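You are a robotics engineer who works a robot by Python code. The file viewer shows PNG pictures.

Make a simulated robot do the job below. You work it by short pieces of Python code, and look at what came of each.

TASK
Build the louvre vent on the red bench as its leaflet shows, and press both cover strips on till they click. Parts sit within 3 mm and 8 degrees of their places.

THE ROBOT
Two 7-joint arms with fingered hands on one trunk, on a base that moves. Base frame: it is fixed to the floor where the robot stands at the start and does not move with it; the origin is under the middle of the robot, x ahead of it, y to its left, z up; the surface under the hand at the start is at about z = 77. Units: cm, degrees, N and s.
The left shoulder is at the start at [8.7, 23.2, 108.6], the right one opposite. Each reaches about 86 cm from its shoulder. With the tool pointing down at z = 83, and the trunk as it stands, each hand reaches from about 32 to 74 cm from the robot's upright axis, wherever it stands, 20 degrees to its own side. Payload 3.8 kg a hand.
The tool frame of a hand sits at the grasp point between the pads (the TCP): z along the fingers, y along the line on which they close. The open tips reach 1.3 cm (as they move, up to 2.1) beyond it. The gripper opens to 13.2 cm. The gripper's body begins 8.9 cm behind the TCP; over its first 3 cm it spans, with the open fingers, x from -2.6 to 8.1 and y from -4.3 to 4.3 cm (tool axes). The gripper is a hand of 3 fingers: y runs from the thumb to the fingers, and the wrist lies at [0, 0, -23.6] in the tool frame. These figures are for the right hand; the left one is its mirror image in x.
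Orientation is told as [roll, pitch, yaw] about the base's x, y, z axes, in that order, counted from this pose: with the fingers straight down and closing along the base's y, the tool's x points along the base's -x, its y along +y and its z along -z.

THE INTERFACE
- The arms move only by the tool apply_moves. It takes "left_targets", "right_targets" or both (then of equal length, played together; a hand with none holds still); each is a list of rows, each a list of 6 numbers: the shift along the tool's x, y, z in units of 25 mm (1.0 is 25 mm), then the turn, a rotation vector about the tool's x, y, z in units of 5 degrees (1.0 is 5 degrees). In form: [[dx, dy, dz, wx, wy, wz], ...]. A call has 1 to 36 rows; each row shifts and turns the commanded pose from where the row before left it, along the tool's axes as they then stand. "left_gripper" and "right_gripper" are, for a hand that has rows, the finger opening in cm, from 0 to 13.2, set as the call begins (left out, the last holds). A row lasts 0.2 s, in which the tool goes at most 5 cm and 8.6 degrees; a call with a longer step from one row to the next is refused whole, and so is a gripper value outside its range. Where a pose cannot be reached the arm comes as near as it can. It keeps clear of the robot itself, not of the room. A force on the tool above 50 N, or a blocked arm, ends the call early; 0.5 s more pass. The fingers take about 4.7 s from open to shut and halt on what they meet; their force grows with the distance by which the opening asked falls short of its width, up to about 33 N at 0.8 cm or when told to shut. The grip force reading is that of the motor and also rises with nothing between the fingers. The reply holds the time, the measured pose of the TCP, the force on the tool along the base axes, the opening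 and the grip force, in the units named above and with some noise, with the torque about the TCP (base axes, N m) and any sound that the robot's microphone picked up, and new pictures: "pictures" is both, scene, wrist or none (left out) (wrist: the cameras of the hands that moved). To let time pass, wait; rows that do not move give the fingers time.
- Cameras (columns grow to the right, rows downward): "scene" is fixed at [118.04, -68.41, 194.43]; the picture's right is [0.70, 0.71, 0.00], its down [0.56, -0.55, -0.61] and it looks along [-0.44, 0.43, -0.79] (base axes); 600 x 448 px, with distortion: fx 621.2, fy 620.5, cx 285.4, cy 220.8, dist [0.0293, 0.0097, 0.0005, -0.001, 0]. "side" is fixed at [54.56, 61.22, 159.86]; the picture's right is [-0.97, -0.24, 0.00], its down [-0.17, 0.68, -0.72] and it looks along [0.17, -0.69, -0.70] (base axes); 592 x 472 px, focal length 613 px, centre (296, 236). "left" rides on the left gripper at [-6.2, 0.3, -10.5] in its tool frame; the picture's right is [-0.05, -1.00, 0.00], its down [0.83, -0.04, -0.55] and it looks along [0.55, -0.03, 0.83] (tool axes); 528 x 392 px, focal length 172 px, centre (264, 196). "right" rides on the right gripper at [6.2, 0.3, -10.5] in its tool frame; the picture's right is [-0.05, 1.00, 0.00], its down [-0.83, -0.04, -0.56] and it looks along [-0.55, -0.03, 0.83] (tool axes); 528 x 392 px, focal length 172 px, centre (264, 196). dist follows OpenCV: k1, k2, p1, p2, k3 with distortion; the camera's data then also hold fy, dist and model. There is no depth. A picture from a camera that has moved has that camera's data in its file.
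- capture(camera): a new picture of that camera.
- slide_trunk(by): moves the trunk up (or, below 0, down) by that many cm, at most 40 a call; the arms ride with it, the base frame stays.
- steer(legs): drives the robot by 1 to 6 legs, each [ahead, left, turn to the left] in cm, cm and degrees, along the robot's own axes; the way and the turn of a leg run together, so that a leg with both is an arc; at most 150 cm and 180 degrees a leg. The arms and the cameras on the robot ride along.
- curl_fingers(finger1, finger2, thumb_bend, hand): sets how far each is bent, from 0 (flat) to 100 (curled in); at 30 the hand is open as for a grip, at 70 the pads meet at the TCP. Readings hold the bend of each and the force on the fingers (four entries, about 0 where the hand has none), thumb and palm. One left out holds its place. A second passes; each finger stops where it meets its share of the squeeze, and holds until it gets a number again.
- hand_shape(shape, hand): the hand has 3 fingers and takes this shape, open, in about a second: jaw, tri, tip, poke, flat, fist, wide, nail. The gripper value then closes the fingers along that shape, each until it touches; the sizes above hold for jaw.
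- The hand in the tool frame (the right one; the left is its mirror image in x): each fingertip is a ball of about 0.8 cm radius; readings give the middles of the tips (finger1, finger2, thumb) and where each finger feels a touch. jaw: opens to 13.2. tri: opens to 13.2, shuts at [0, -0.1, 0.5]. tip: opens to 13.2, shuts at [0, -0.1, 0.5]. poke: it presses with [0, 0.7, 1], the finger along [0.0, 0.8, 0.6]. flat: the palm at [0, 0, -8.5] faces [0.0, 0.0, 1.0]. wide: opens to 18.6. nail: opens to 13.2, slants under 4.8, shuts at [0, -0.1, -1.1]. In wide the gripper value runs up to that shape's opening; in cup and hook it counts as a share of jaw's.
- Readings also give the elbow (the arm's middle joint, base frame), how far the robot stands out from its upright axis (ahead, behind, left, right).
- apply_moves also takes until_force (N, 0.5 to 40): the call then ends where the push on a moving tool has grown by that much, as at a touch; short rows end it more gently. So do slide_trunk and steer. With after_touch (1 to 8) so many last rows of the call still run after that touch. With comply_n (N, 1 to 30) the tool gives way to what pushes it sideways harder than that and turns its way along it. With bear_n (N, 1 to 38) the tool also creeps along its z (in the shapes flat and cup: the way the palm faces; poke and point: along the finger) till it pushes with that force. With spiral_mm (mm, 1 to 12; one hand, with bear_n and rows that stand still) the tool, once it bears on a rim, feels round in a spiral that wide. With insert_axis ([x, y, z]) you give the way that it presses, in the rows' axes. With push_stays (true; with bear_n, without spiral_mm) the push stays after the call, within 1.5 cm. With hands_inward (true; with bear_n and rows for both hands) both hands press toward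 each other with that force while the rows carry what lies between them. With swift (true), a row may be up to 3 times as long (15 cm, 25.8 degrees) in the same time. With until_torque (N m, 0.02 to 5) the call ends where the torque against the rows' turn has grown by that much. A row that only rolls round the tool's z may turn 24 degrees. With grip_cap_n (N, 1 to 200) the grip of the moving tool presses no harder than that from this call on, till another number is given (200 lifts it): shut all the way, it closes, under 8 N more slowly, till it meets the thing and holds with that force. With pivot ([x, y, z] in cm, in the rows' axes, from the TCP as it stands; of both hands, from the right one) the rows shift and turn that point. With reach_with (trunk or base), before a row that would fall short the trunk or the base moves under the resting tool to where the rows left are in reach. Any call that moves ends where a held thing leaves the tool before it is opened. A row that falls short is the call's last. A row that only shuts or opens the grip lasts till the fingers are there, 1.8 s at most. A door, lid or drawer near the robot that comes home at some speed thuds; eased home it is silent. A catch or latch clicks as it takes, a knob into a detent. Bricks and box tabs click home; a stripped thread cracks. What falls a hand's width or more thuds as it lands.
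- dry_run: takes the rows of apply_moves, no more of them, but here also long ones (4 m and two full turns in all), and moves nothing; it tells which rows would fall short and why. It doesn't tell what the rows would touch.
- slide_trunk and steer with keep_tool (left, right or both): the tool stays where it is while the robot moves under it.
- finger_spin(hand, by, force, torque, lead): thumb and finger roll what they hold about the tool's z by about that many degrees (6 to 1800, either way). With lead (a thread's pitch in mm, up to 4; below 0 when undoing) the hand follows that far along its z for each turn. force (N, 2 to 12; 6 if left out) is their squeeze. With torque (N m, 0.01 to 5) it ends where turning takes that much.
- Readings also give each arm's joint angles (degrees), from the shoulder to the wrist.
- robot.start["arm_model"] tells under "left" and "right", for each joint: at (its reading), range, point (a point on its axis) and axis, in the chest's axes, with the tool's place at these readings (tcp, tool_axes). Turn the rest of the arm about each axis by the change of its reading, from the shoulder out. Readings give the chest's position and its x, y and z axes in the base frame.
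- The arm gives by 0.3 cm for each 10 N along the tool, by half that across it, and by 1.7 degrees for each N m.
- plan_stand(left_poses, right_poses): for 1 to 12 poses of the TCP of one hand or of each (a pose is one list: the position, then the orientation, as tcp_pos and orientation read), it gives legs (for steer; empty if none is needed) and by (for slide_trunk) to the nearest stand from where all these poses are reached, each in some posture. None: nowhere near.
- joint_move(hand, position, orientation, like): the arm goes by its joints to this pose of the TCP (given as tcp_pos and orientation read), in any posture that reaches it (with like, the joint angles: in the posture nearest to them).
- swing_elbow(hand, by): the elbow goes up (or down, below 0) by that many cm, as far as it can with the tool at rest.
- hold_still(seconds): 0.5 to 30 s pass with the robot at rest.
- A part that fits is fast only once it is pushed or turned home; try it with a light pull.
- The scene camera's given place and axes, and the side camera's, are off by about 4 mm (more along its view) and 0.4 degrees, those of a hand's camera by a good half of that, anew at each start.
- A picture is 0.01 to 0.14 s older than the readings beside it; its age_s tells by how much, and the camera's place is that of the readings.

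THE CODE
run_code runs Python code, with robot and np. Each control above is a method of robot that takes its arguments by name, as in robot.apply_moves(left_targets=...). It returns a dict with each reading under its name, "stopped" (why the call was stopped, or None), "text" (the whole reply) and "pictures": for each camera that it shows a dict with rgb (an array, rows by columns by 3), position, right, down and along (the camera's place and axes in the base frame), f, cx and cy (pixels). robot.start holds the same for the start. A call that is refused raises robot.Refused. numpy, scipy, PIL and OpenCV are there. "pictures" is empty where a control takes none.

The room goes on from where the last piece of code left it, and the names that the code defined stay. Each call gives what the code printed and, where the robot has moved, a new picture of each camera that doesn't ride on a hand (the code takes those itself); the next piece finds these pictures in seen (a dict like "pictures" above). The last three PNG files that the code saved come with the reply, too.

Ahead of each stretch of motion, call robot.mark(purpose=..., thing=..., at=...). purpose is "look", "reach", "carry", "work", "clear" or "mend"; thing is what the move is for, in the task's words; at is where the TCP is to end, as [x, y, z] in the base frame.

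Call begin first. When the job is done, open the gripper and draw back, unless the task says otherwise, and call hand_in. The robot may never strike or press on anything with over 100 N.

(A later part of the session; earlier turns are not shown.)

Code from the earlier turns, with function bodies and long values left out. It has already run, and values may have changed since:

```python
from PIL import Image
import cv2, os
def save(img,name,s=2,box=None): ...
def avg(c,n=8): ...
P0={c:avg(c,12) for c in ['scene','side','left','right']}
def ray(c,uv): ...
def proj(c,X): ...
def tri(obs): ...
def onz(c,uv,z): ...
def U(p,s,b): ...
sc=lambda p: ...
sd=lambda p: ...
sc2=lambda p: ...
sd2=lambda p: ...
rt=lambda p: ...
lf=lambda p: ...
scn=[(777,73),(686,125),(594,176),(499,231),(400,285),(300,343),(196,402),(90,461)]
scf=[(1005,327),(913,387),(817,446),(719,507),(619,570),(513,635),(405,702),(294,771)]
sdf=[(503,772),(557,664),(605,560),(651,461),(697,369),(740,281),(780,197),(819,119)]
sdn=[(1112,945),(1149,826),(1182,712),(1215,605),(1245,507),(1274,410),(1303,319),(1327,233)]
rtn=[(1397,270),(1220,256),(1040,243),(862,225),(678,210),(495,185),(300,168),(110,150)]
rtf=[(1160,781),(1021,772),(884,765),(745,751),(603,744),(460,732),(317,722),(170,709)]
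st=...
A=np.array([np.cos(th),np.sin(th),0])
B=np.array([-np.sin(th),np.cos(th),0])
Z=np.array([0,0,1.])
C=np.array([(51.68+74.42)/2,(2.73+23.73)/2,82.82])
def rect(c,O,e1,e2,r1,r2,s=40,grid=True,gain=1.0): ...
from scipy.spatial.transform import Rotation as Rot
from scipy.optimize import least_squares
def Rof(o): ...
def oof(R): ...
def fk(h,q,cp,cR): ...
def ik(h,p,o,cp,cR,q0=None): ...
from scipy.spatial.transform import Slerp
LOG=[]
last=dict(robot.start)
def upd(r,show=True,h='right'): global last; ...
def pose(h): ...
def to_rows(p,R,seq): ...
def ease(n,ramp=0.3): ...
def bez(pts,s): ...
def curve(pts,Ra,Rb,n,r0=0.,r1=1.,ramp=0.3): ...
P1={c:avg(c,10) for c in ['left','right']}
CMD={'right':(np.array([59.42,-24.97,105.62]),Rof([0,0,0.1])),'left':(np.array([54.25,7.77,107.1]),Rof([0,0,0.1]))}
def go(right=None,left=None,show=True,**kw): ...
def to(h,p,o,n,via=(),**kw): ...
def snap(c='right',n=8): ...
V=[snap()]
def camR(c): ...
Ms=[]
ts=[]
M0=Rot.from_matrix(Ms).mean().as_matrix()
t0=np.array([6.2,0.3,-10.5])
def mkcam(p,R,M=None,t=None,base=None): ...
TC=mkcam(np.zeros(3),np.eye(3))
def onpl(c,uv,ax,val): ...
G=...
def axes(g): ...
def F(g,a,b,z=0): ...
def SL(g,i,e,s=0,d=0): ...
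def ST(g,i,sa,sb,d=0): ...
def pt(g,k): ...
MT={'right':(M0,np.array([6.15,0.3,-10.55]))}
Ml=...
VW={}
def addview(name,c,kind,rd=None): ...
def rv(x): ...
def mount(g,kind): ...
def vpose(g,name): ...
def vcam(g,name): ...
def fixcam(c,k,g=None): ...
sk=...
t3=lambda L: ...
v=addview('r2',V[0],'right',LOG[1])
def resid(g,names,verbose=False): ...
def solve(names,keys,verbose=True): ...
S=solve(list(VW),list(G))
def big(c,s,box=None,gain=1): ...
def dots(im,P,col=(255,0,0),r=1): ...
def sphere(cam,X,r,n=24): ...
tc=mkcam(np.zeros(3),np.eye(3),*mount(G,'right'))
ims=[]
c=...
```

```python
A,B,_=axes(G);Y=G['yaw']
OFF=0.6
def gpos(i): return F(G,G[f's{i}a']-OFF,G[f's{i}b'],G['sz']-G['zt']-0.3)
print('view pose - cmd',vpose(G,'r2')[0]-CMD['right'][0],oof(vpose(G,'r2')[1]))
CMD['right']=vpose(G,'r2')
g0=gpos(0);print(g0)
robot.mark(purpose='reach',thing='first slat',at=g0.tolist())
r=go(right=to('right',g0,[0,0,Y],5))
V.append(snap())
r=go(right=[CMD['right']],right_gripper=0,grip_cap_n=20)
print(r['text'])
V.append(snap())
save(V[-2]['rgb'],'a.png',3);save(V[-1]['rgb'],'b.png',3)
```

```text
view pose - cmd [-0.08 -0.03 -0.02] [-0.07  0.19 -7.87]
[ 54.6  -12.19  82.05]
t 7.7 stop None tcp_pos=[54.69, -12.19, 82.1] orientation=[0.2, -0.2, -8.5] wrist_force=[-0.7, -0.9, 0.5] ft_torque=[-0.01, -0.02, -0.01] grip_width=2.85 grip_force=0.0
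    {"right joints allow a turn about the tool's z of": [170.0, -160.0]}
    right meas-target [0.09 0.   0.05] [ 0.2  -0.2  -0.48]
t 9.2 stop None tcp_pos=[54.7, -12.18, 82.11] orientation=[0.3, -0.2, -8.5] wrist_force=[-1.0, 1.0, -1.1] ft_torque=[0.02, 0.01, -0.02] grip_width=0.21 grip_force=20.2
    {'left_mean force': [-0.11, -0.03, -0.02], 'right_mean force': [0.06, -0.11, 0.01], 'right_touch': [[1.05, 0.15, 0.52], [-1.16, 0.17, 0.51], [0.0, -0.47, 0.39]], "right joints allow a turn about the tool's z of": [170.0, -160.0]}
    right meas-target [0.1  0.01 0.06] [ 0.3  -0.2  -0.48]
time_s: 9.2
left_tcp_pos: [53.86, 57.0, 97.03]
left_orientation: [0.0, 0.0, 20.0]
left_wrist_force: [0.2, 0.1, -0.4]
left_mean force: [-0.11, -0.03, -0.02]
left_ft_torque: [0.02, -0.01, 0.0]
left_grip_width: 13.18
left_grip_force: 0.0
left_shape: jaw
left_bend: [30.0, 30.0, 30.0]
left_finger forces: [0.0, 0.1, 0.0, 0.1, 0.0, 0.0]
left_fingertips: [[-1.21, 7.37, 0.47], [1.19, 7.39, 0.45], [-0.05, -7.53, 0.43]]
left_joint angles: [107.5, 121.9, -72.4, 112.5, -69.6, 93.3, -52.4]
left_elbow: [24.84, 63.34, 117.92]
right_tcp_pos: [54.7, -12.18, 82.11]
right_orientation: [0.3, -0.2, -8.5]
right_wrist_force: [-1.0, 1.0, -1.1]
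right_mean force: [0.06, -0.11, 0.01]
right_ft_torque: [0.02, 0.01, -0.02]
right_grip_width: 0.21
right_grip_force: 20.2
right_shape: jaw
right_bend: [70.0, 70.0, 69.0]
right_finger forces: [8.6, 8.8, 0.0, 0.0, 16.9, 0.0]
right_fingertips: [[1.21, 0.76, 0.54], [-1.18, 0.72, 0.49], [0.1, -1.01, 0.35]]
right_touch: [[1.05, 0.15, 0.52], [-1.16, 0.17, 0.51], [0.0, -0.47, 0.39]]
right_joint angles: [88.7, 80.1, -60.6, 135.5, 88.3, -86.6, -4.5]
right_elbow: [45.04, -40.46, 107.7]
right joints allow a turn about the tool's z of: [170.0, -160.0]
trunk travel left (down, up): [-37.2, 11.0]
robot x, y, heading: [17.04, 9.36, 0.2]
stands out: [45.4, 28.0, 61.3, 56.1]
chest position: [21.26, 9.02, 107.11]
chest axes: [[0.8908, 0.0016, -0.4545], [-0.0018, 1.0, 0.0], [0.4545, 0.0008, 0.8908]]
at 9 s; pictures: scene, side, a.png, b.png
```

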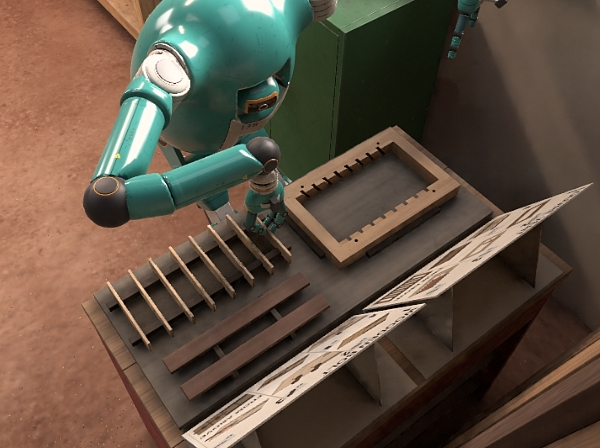

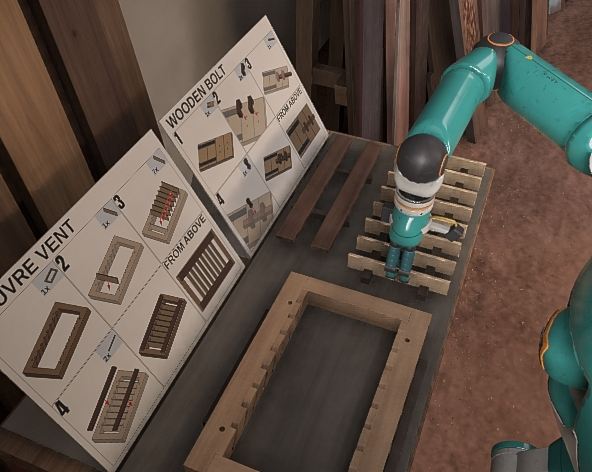

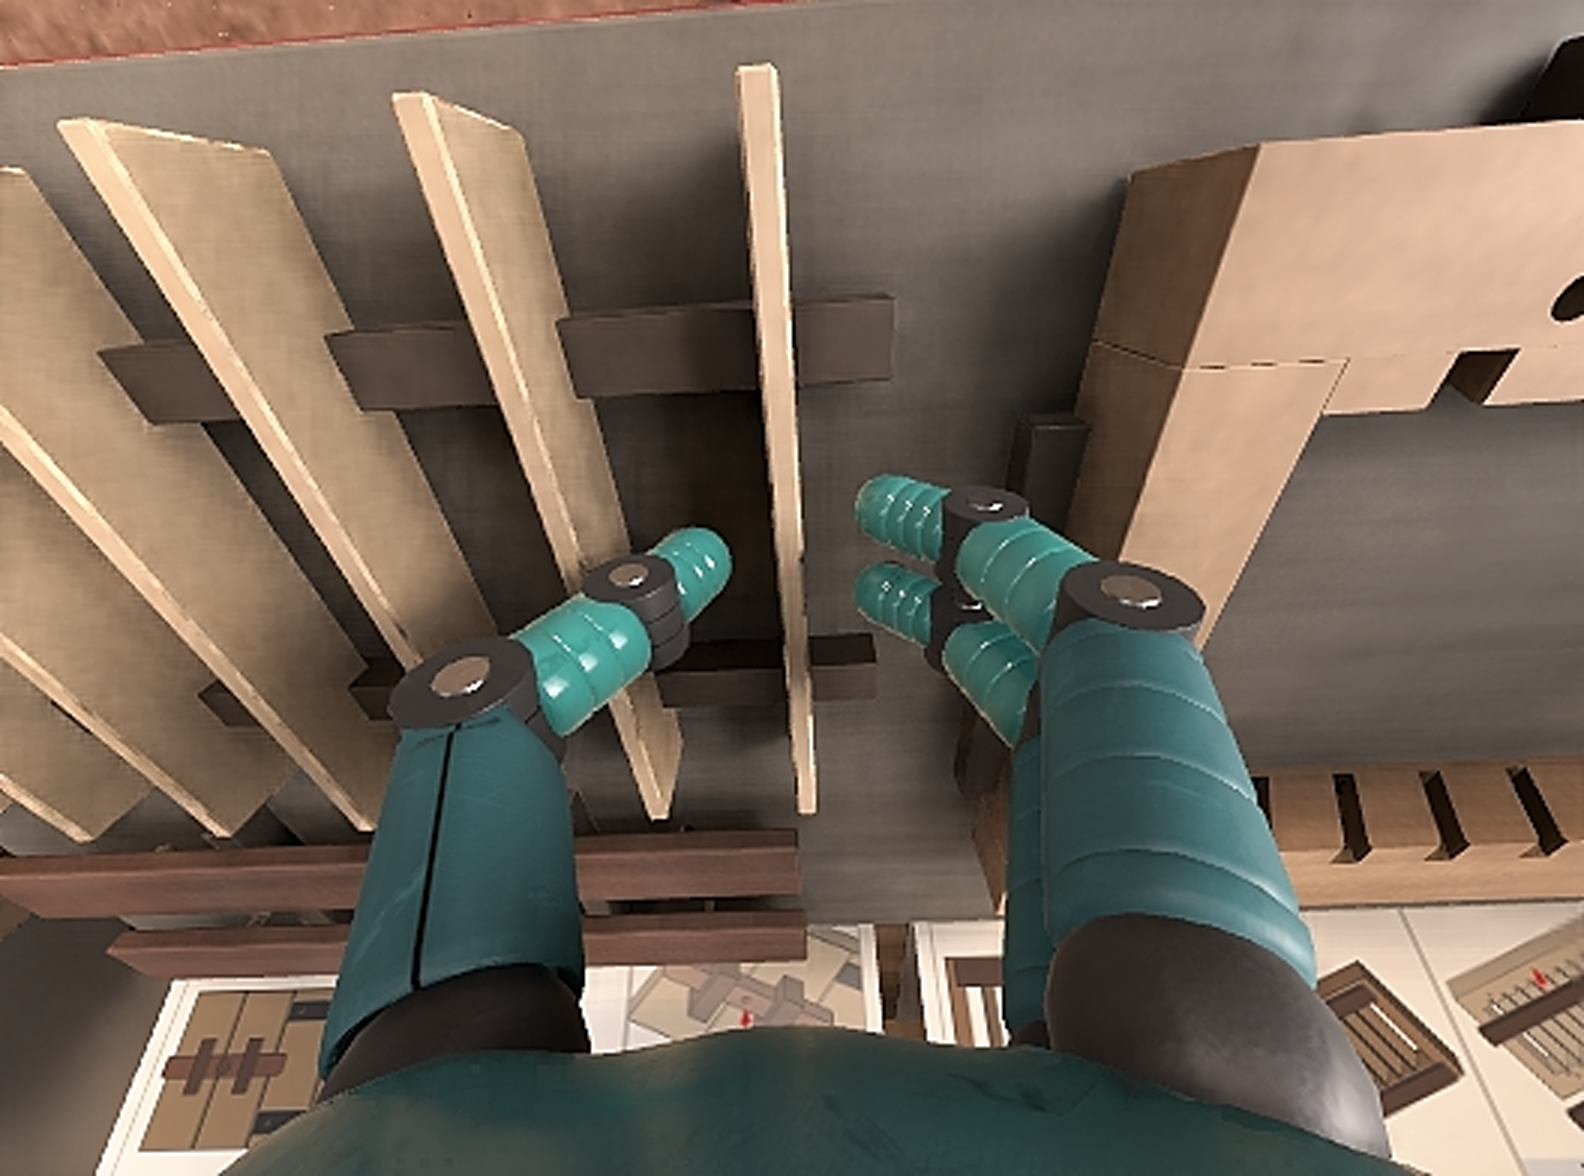

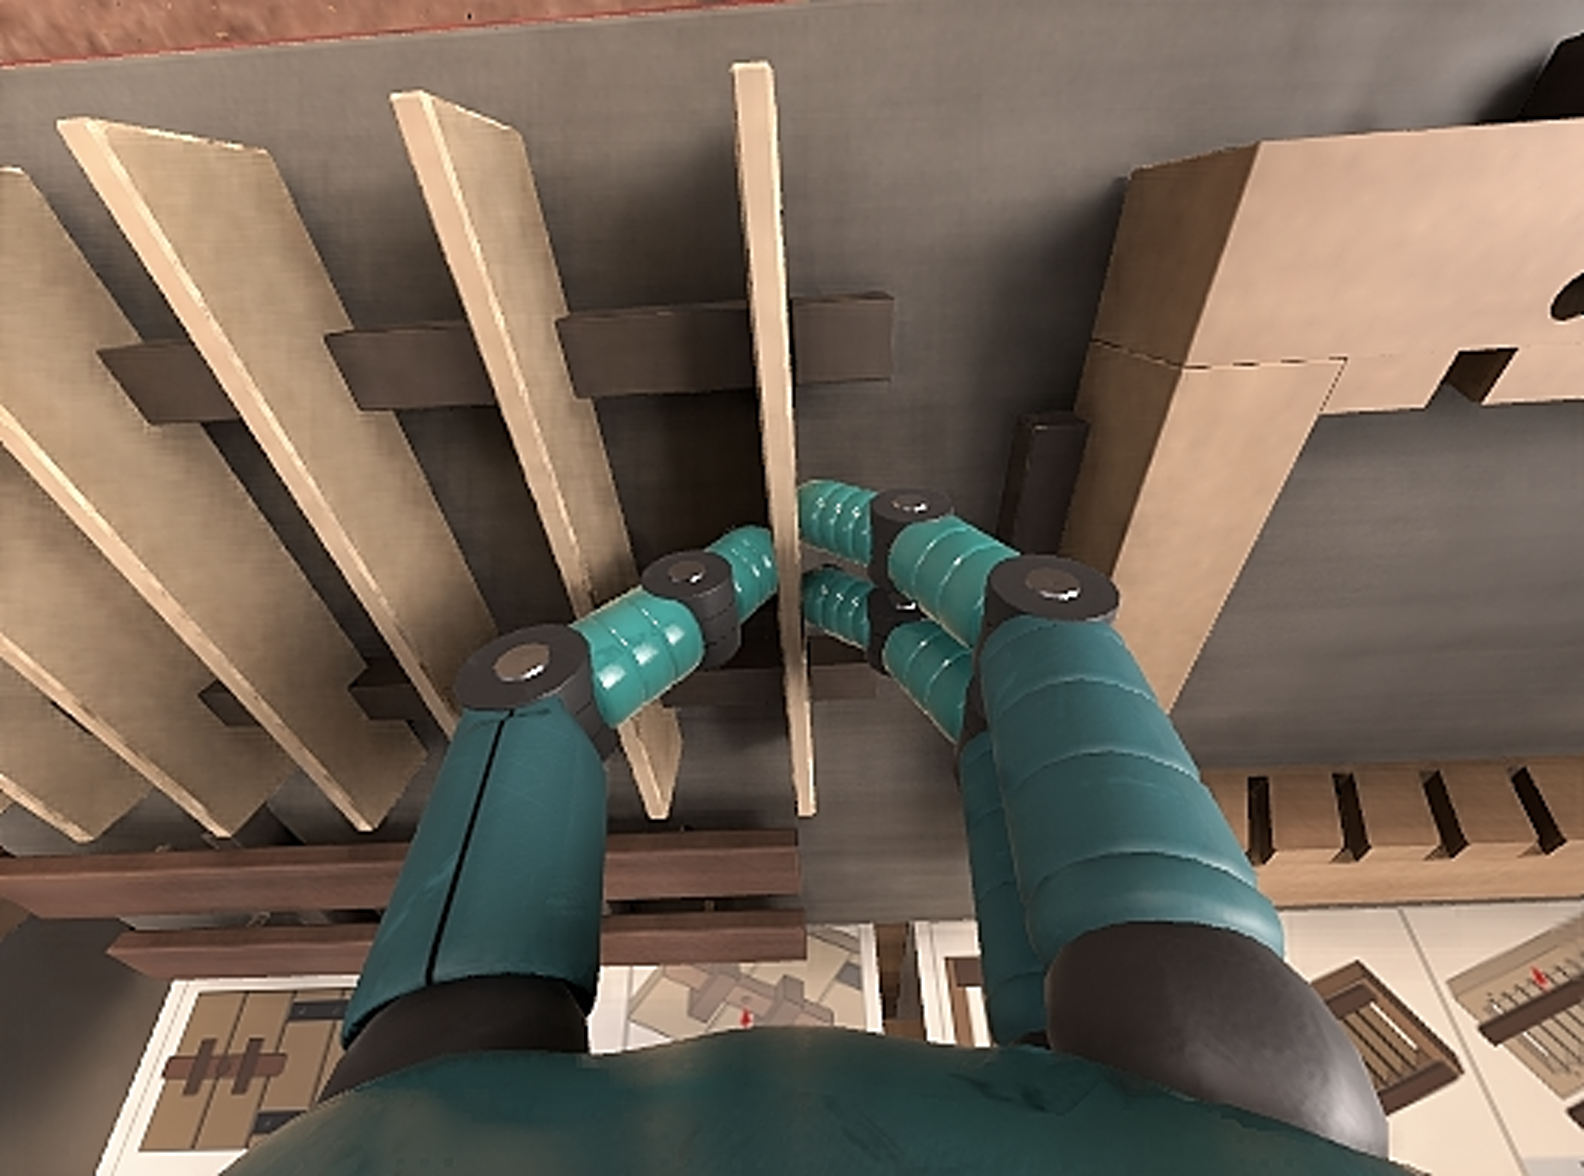

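```python
CMD['right']=(np.array([54.68,-12.16,82.07]),Rof([0.07,-0.19,-8.3]))
def multi(segs,Ra,Rb,n,d0=0.,d1=0.,ramp=0.35):
    Q=np.vstack([[bez(p,s) for s in np.linspace(0,1,200)] for p in segs]);L=np.r_[0,np.cumsum(np.linalg.norm(np.diff(Q,axis=0),axis=1)+1e-9)]
    sl=Slerp([0,1],Rot.from_matrix([Ra,Rb]));out=[]
    for e in ease(n,ramp)*L[-1]:
        u=float(np.clip((e-d0)/(L[-1]-d0-d1),0,1))
        out.append((np.array([np.interp(e,L,Q[:,j]) for j in range(3)]),sl(u).as_matrix()))
    return out
def slot(k,tilt=None):
    t=G['tilt'] if tilt is None else tilt
    return F(G,0,G['b0']+k*G['pitch']),Rof([t,0,G['yaw']])
m,Rs=slot(7);d=Rs[:,2]
pre=m+Rs@np.array([OFF,0.1,-4.1])
p0,Ra=CMD['right']
seq=multi([[p0,p0+2.5*Z],[p0+2.5*Z,p0+10*Z,pre-6*d,pre]],Ra,Rs,17,d0=4,d1=2)
print(np.array([q for q,_ in seq]).round(1).tolist())
dr=robot.dry_run(right_targets=to_rows(*CMD['right'],seq));print(dr['text'])
if 'every row is in reach' in dr['text']:
    robot.mark(purpose='carry',thing='first slat',at=pre.tolist())
    r=go(right=seq)
    V.append(snap());save(V[-1]['rgb'],'a.png',3)
    SD=avg('side',6);SC=avg('scene',6)
    save(SD['rgb'],'b.png',5,(170,255,450,472));save(SC['rgb'],'c.png',6,(265,95,475,265))
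```

```text
[[54.7, -12.2, 82.6], [54.7, -12.2, 83.7], [54.7, -12.0, 85.4], [55.1, -10.7, 87.1], [55.8, -8.2, 88.3], [56.7, -5.1, 89.1], [57.6, -1.9, 89.6], [58.5, 1.3, 89.8], [59.4, 4.6, 89.8], [60.3, 7.8, 89.6], [61.2, 11.1, 89.3], [62.1, 14.2, 88.8], [62.8, 16.9, 88.2], [63.3, 18.9, 87.5], [63.6, 20.4, 86.8], [63.8, 21.3, 86.1], [63.9, 21.7, 85.7]]
every row is in reach
right fingertips at the last pose, as now bent (base frame): [[62.7, 22.6, 85.7], [65.1, 22.3, 85.7], [63.7, 21.0, 84.8]]
t 13.1 stop None tcp_pos=[63.9, 21.5, 85.7] orientation=[34.8, 0.1, -7.7] wrist_force=[0.7, 0.1, -0.3] ft_torque=[0.0, -0.01, 0.04] grip_width=0.21 grip_force=20.1
    {'right_touch': [[0.99, 0.16, 0.4], [-1.19, 0.2, 0.54], [-0.01, -0.4, 0.39]], "right joints allow a turn about the tool's z of": [200.0, -180.0]}
    right meas-target [ 0.   -0.17  0.02] [-0.2   0.1   0.32]
at 13 s; pictures: scene, side, a.png, b.png, c.png
```

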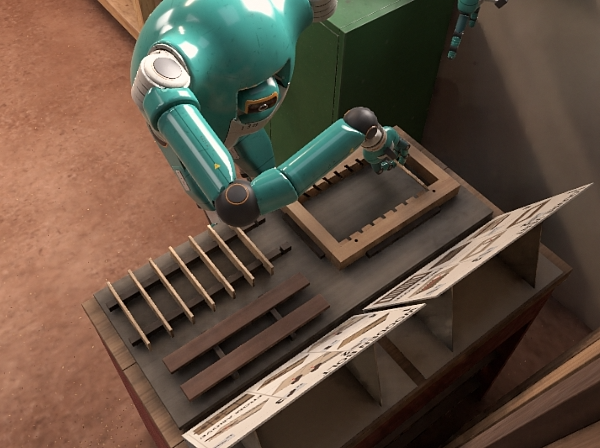

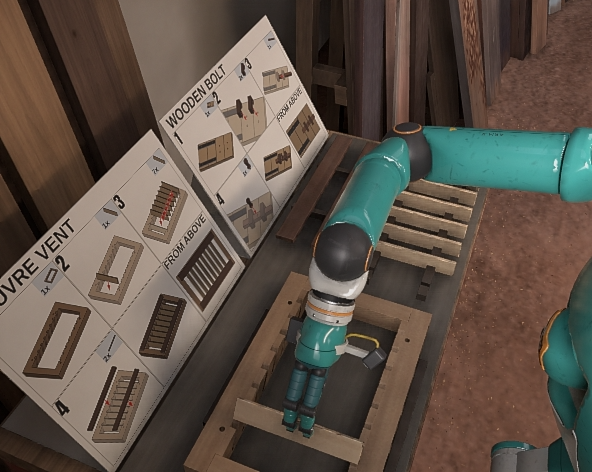

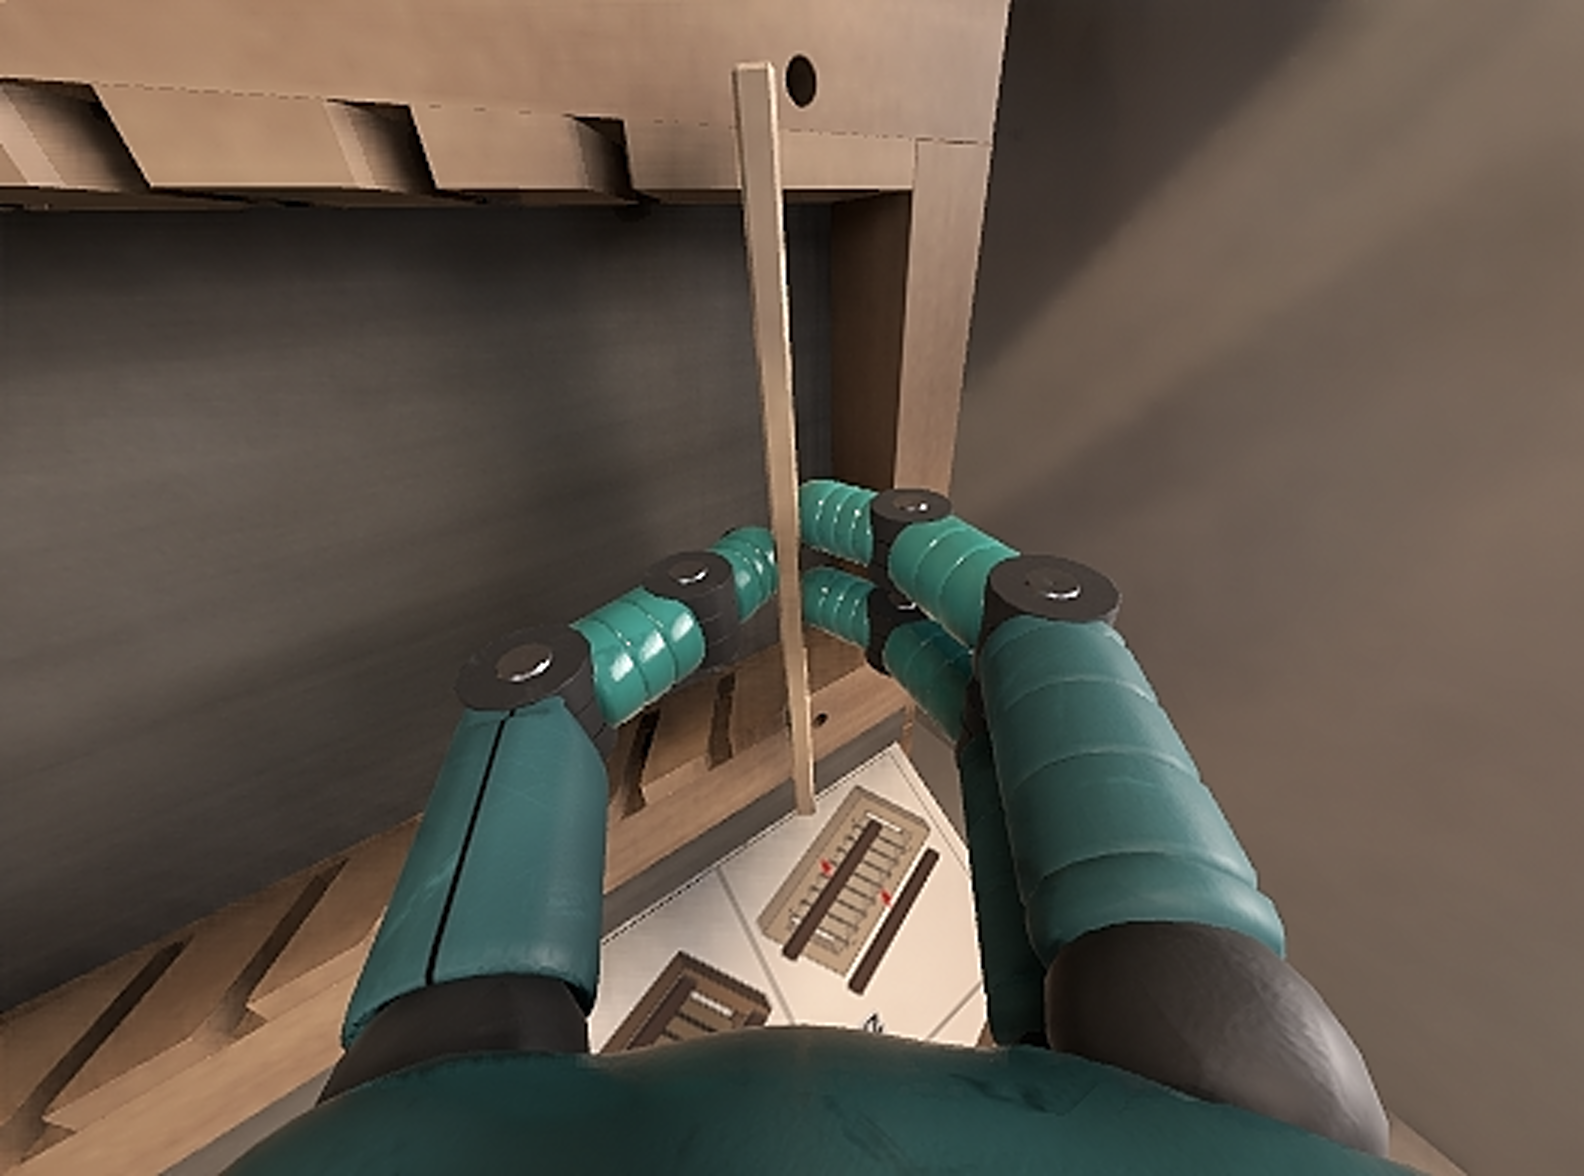

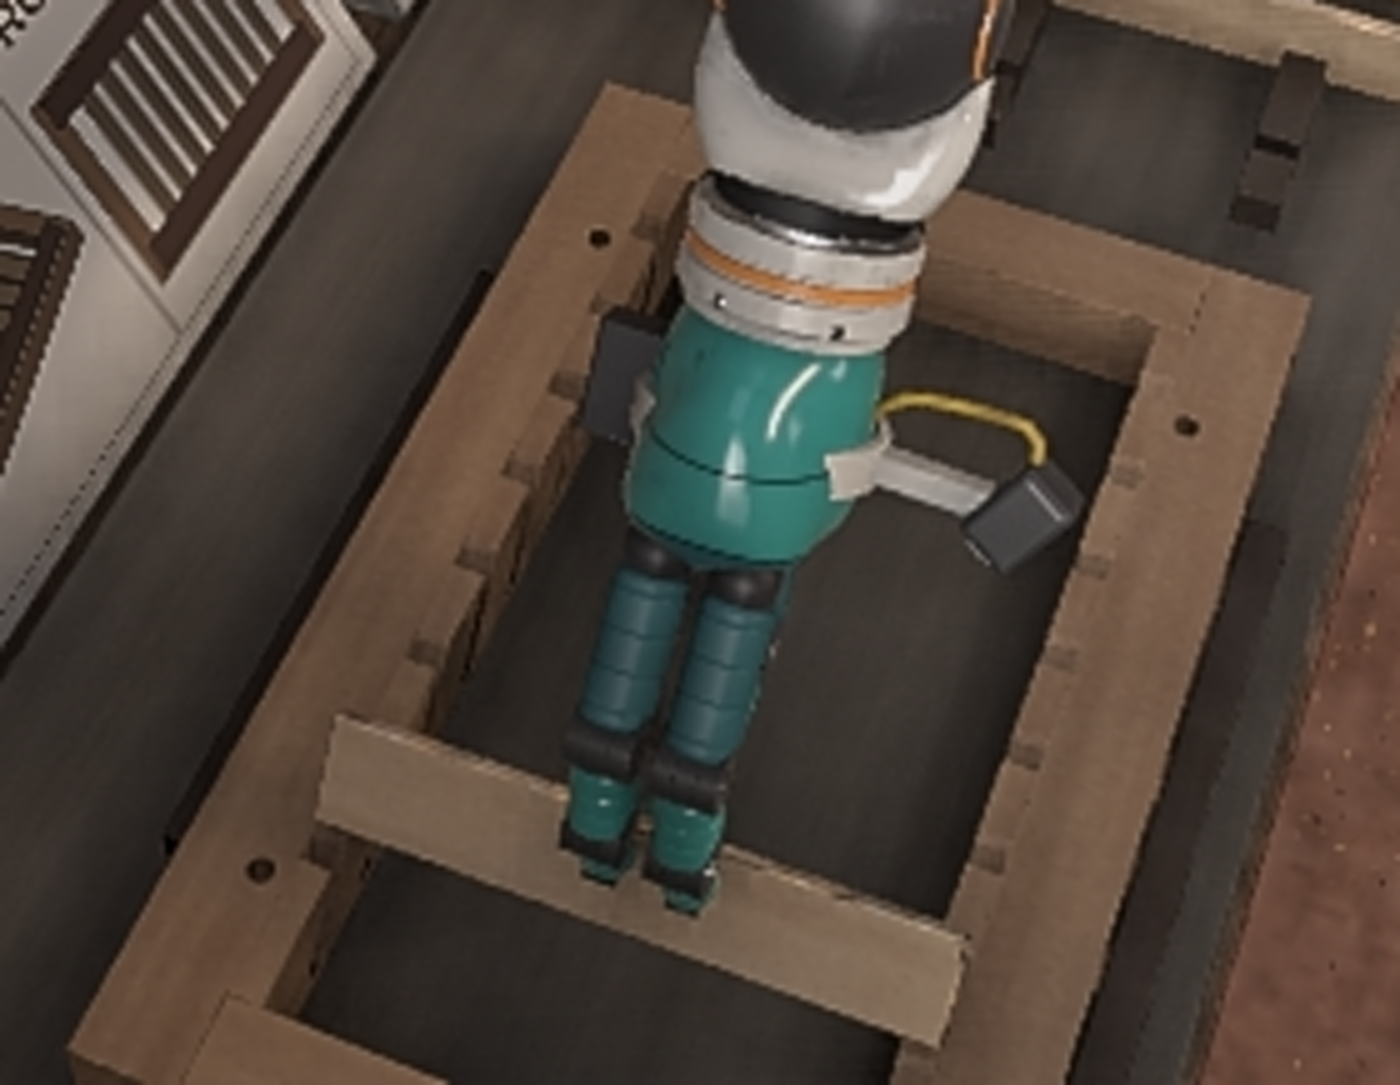

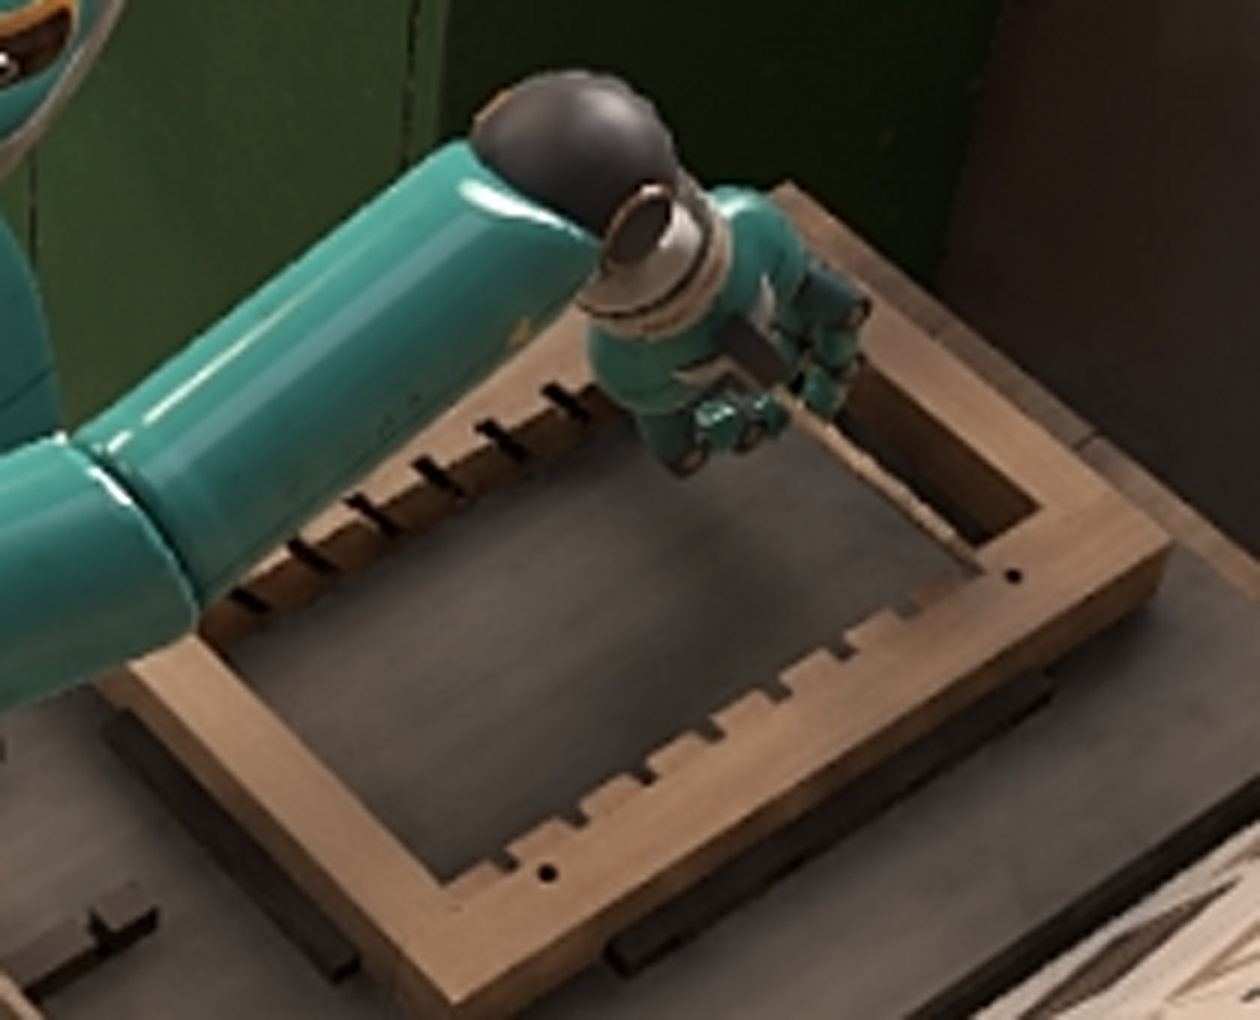

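```python
from scipy.ndimage import map_coordinates
def pmask(polys):
    m=np.zeros((392,528),np.uint8)
    for p in polys: cv2.fillPoly(m,[np.round(np.array(p)/3).astype(np.int32)],1)
    return cv2.dilate(m,np.ones((7,7),np.uint8))
H_shut=[(775,520),(720,525),(640,560),(570,615),(450,660),(335,1020),(300,1110),(210,1176),(1400,1176),(1390,1080),(1290,930),(1125,590),(1030,545),(950,490),(800,470),(800,625),(870,680),(955,750),(975,1040),(600,1045),(615,735),(740,665),(775,600)]
H_3=[(735,530),(680,522),(580,565),(500,630),(385,670),(315,1040),(300,1110),(210,1176),(1400,1176),(1390,1080),(1320,950),(1210,590),(1100,555),(1025,490),(850,468),(850,620),(930,675),(1005,750),(1000,1040),(585,1045),(575,740),(695,660),(735,590)]
H_open=[(530,540),(450,530),(380,590),(320,700),(295,1090),(210,1176),(1400,1176),(1390,1080),(1350,950),(1328,620),(1230,495),(1120,458),(1070,480),(1050,570),(1060,720),(1015,1040),(585,1045),(525,740)]
H_slat=[(728,55),(778,55),(820,820),(792,820)]
def frame_edges(slots=range(8),walls=True):
    E=[]
    for s in(-1,1):
        E+=[(('o',s,-1),('o',s,1)),(('o',-1,s),('o',1,s)),(('i',-1,s),('i',1,s))]
        ks=[('i',s,-1)]+[('n',s,k,e,0) for k in range(8) for e in(-1,1)]+[('i',s,1)]
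        E+=[(ks[j],ks[j+1]) for j in range(0,18,2)]
        for k in slots:
            E+=[(('n',s,k,-1,1),('n',s,k,1,1))]
    if walls:
        for k in slots: E+=[(('n',1,k,e,0,0.6),('n',1,k,e,0,2.3)) for e in(-1,1)]
    return E
def find_edges(c,cam,E,mask=None,rng=2.5,thr=7,P=None,margin=1.5):
    img=c['f32'];out=[];Hh,Ww=img.shape[:2];ts=np.arange(-rng-1,rng+1.01,0.25)
    for k1,k2 in E:
        X1,X2=(pt(G,k1),pt(G,k2)) if P is None else (P(k1),P(k2))
        if min((X1-cam['position'])@cam['along'],(X2-cam['position'])@cam['along'])<0.5: continue
        a,b=proj(cam,[X1,X2]);L=np.linalg.norm(b-a)
        if L<2*margin+1: continue
        d=(b-a)/L;nn=np.array([-d[1],d[0]]);res=[]
        for s in np.linspace(margin,L-margin,max(2,int(L/2.5))):
            p=a+d*s
            if not(4<p[0]<Ww-4 and 4<p[1]<Hh-4) or (mask is not None and mask[int(p[1]),int(p[0])]): continue
            q=p+ts[:,None,None]*nn+np.array([-.7,0,.7])[None,:,None]*d-0.5
            pr=np.stack([map_coordinates(img[...,ch],[q[...,1],q[...,0]],order=1).mean(1) for ch in range(3)],1)
            gr=np.linalg.norm(pr[4:]-pr[:-4],axis=1)/np.sqrt(3);tt=ts[2:-2];j=int(np.argmax(gr[2:-2]))+2
            if gr[j]<thr or j<=2 or j>=len(gr)-3: continue
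            w=np.clip(gr[j-3:j+4]-0.5*gr[j],0,None);res.append(p+nn*(w@tt[j-3:j+4])/w.sum())
        if len(res)>=2: out.append((k1,k2,np.array(res)))
    return out
def find_hole(c,cam,k):
    p=proj(cam,pt(G,k))[0];rad=0.45*cam['f']/((pt(G,k)-cam['position'])@cam['along'])+3
    if not(rad<p[0]<c['rgb'].shape[1]-rad and rad<p[1]<c['rgb'].shape[0]-rad): return None
    x0,y0=int(p[0]-rad),int(p[1]-rad);g=c['f32'][y0:int(p[1]+rad)+1,x0:int(p[0]+rad)+1].mean(2);bg=np.percentile(g,75)
    w=np.clip((bg*0.85-g)/(bg*0.45),0,1);yy,xx=np.mgrid[:g.shape[0],:g.shape[1]]
    return (k,(x0+.5+(w*xx).sum()/w.sum(),y0+.5+(w*yy).sum()/w.sum()))
def overlay(name,s=3,box=None,gain=1,extra=()):
    v=VW[name];cam=vcam(G,name);im,T=big(v['c'],s,box,gain)
    for k1,k2,pp in v['edges']:
        dots(im,T(pp),(0,255,0))
    for k1,k2 in [e[:2] for e in v['edges']]+list(extra):
        a,b=T(proj(cam,[pt(G,k1),pt(G,k2)]));cv2.line(im,tuple(np.clip(a*8,-1e6,1e6).astype(int).tolist()),tuple(np.clip(b*8,-1e6,1e6).astype(int).tolist()),(255,0,0),1,cv2.LINE_AA,3)
    return im
def rack_edges(idx): return [e for i in idx for e in [(('s',i,-1,-1),('s',i,1,-1)),(('s',i,-1,-1),('s',i,-1,1)),(('s',i,1,-1),('s',i,1,1))]]
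def strip_edges(idx=(0,1)): return [e for i in idx for e in [(('c',i,1,-1),('c',i,1,1)),(('c',i,-1,-1),('c',i,1,-1)),(('c',i,-1,1),('c',i,1,1)),(('c',i,-1,-1,1),('c',i,-1,1,1))]]
VW['r2']['pts']=[p for p in VW['r2']['pts'] if p[0][0]!='n']
v=addview('r3',V[1],'right',V[1]['read'])
v['pts']=t3([(('o',-1,-1),(1262,143)),(('o',-1,-1,1),(1132,173)),(('i',-1,-1),(1322,416)),(('s',0,-1,-1),(737,67)),(('s',0,-1,1),(775,65)),(('s',0,1),(808,814)),(('s',2,-1,-1),(56,120)),(('s',2,-1,1,1),(270,151)),(('s',1,-1,1,1),(521,132)),(('s',4,1),(224,836))])
v=addview('r4',V[3],'right',V[3]['read'])
v['pts']=t3([(('h',-1,1),(801,80)),(('h',1,1),(820,719)),(('i',-1,1),(912,190)),(('i',-1,1,1),(831,203))])
names=list(VW);solve(names,list(G),False)
for it in range(2):
    for n,mk,E in [('r1',pmask([H_open]),frame_edges(walls=False)+rack_edges([3,4,5,6,7])+strip_edges()),('r2',pmask([H_3]),frame_edges()+rack_edges(range(4))+[(('s',0,-1,1),('s',0,1,1))]+strip_edges()),('r3',pmask([H_3]),frame_edges()+rack_edges(range(4))+[(('s',0,-1,1),('s',0,1,1))]+strip_edges()),('r4',pmask([H_shut,H_slat]),frame_edges()),('sc',None,frame_edges(walls=False)),('sd',None,frame_edges(slots=[],walls=False))]:
        VW[n]['edges']=find_edges(VW[n]['c'],vcam(G,n),E,mk,rng=2.0 if it==0 else 1.5)
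    S=solve(names,list(G),it==1)
print({k:(round(G[k],2),round(float(S[k]),2)) for k in G if k[0]!='v' and not k.startswith(('ms','ml'))})
Image.fromarray(overlay('r4')).save('a.png');Image.fromarray(overlay('r3')).save('b.png')
cam=vcam(G,'r4')
Image.fromarray(np.vstack([rect(cam,F(G,G['ia'],0),B,-Z,(-6,12),(-1,4),80,gain=1.5),rect(vcam(G,'r3'),F(G,G['ia'],0),B,-Z,(-13,5),(-1,4),80,gain=1.5)])).save('c.png')
```

```text
sc pts rms 0.32 max 0.96 ('c', 0, 1, -1)
sc edges 24 rms 0.28
sd pts rms 0.38 max 1.27 ('c', 0, -1, 1)
sd edges 23 rms 0.2
r0 pts rms 0.26 max 0.7 ('s', 2, 1)
r1 pts rms 0.44 max 1.23 ('i', 1, 1)
r1 edges 34 rms 0.4
l1 pts rms 0.46 max 1.07 ('i', -1, 1)
l0 pts rms 0.29 max 0.59 ('s', 0, -1)
r2 pts rms 0.44 max 1.53 ('c', 1, -1, 1)
r2 edges 46 rms 0.25
r3 pts rms 0.33 max 0.78 ('o', -1, -1, 1)
r3 edges 37 rms 0.32
r4 pts rms 0.36 max 0.86 ('h', 1, 1)
r4 edges 27 rms 0.18
{'cx': (63.27, 0.17), 'cy': (12.82, 0.1), 'zt': (82.19, 0.16), 'yaw': (-7.95, 0.07), 'oa': (12.19, 0.03), 'ob': (18.45, 0.04), 'ia': (7.98, 0.02), 'ib': (15.49, 0.03), 'sa': (8.99, 0.02), 'ha': (9.81, 0.02), 'hb': (11.99, 0.03), 'b0': (-13.01, 0.04), 'pitch': (3.4, 0.01), 'w': (0.82, 0.01), 'tilt': (35.11, 0.47), 'H': (3.49, 0.06), 'sl': (17.85, 0.04), 'st': (0.57, 0.01), 'sh': (3.08, 0.04), 'sz': (82.26, 0.16), 'L': (33.81, 0.07), 'W': (3.32, 0.04), 'T': (0.92, 0.03), 'cz': (81.23, 0.17), 's0a': (-4.51, 0.02), 's0b': (-25.97, 0.05), 's0y': (-0.02, 0.08), 's1a': (-4.5, 0.02), 's1b': (-30.98, 0.06), 's1y': (-0.03, 0.13), 's2a': (-4.51, 0.02), 's2b': (-35.98, 0.07), 's2y': (-0.03, 0.16), 's3a': (-4.51, 0.02), 's3b': (-40.98, 0.08), 's3y': (0.02, 0.15), 's4a': (-4.49, 0.05), 's4b': (-45.97, 0.09), 's4y': (-0.21, 0.22), 's5a': (-4.48, 0.05), 's5b': (-50.97, 0.1), 's5y': (-0.15, 0.25), 's6a':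 (-4.51, 0.06), 's6b': (-55.96, 0.11), 's6y': (0.02, 0.26), 's7a': (-4.52, 0.06), 's7b': (-60.95, 0.11), 's7y': (-0.1, 0.27), 'c0a': (10.12, 0.03), 'c0b': (-43.49, 0.09), 'c0y': (-0.04, 0.08), 'c1a': (16.93, 0.05), 'c1b': (-43.42, 0.09), 'c1y': (-0.04, 0.11), 'mright0': (0.1, 0.17), 'mright1': (-0.01, 0.11), 'mright2': (0.29, 0.14), 'mright3': (-0.08, 0.05), 'mright4': (0.12, 0.06), 'mright5': (-0.13, 0.08)}
at 13 s; pictures: a.png, b.png, c.png
```

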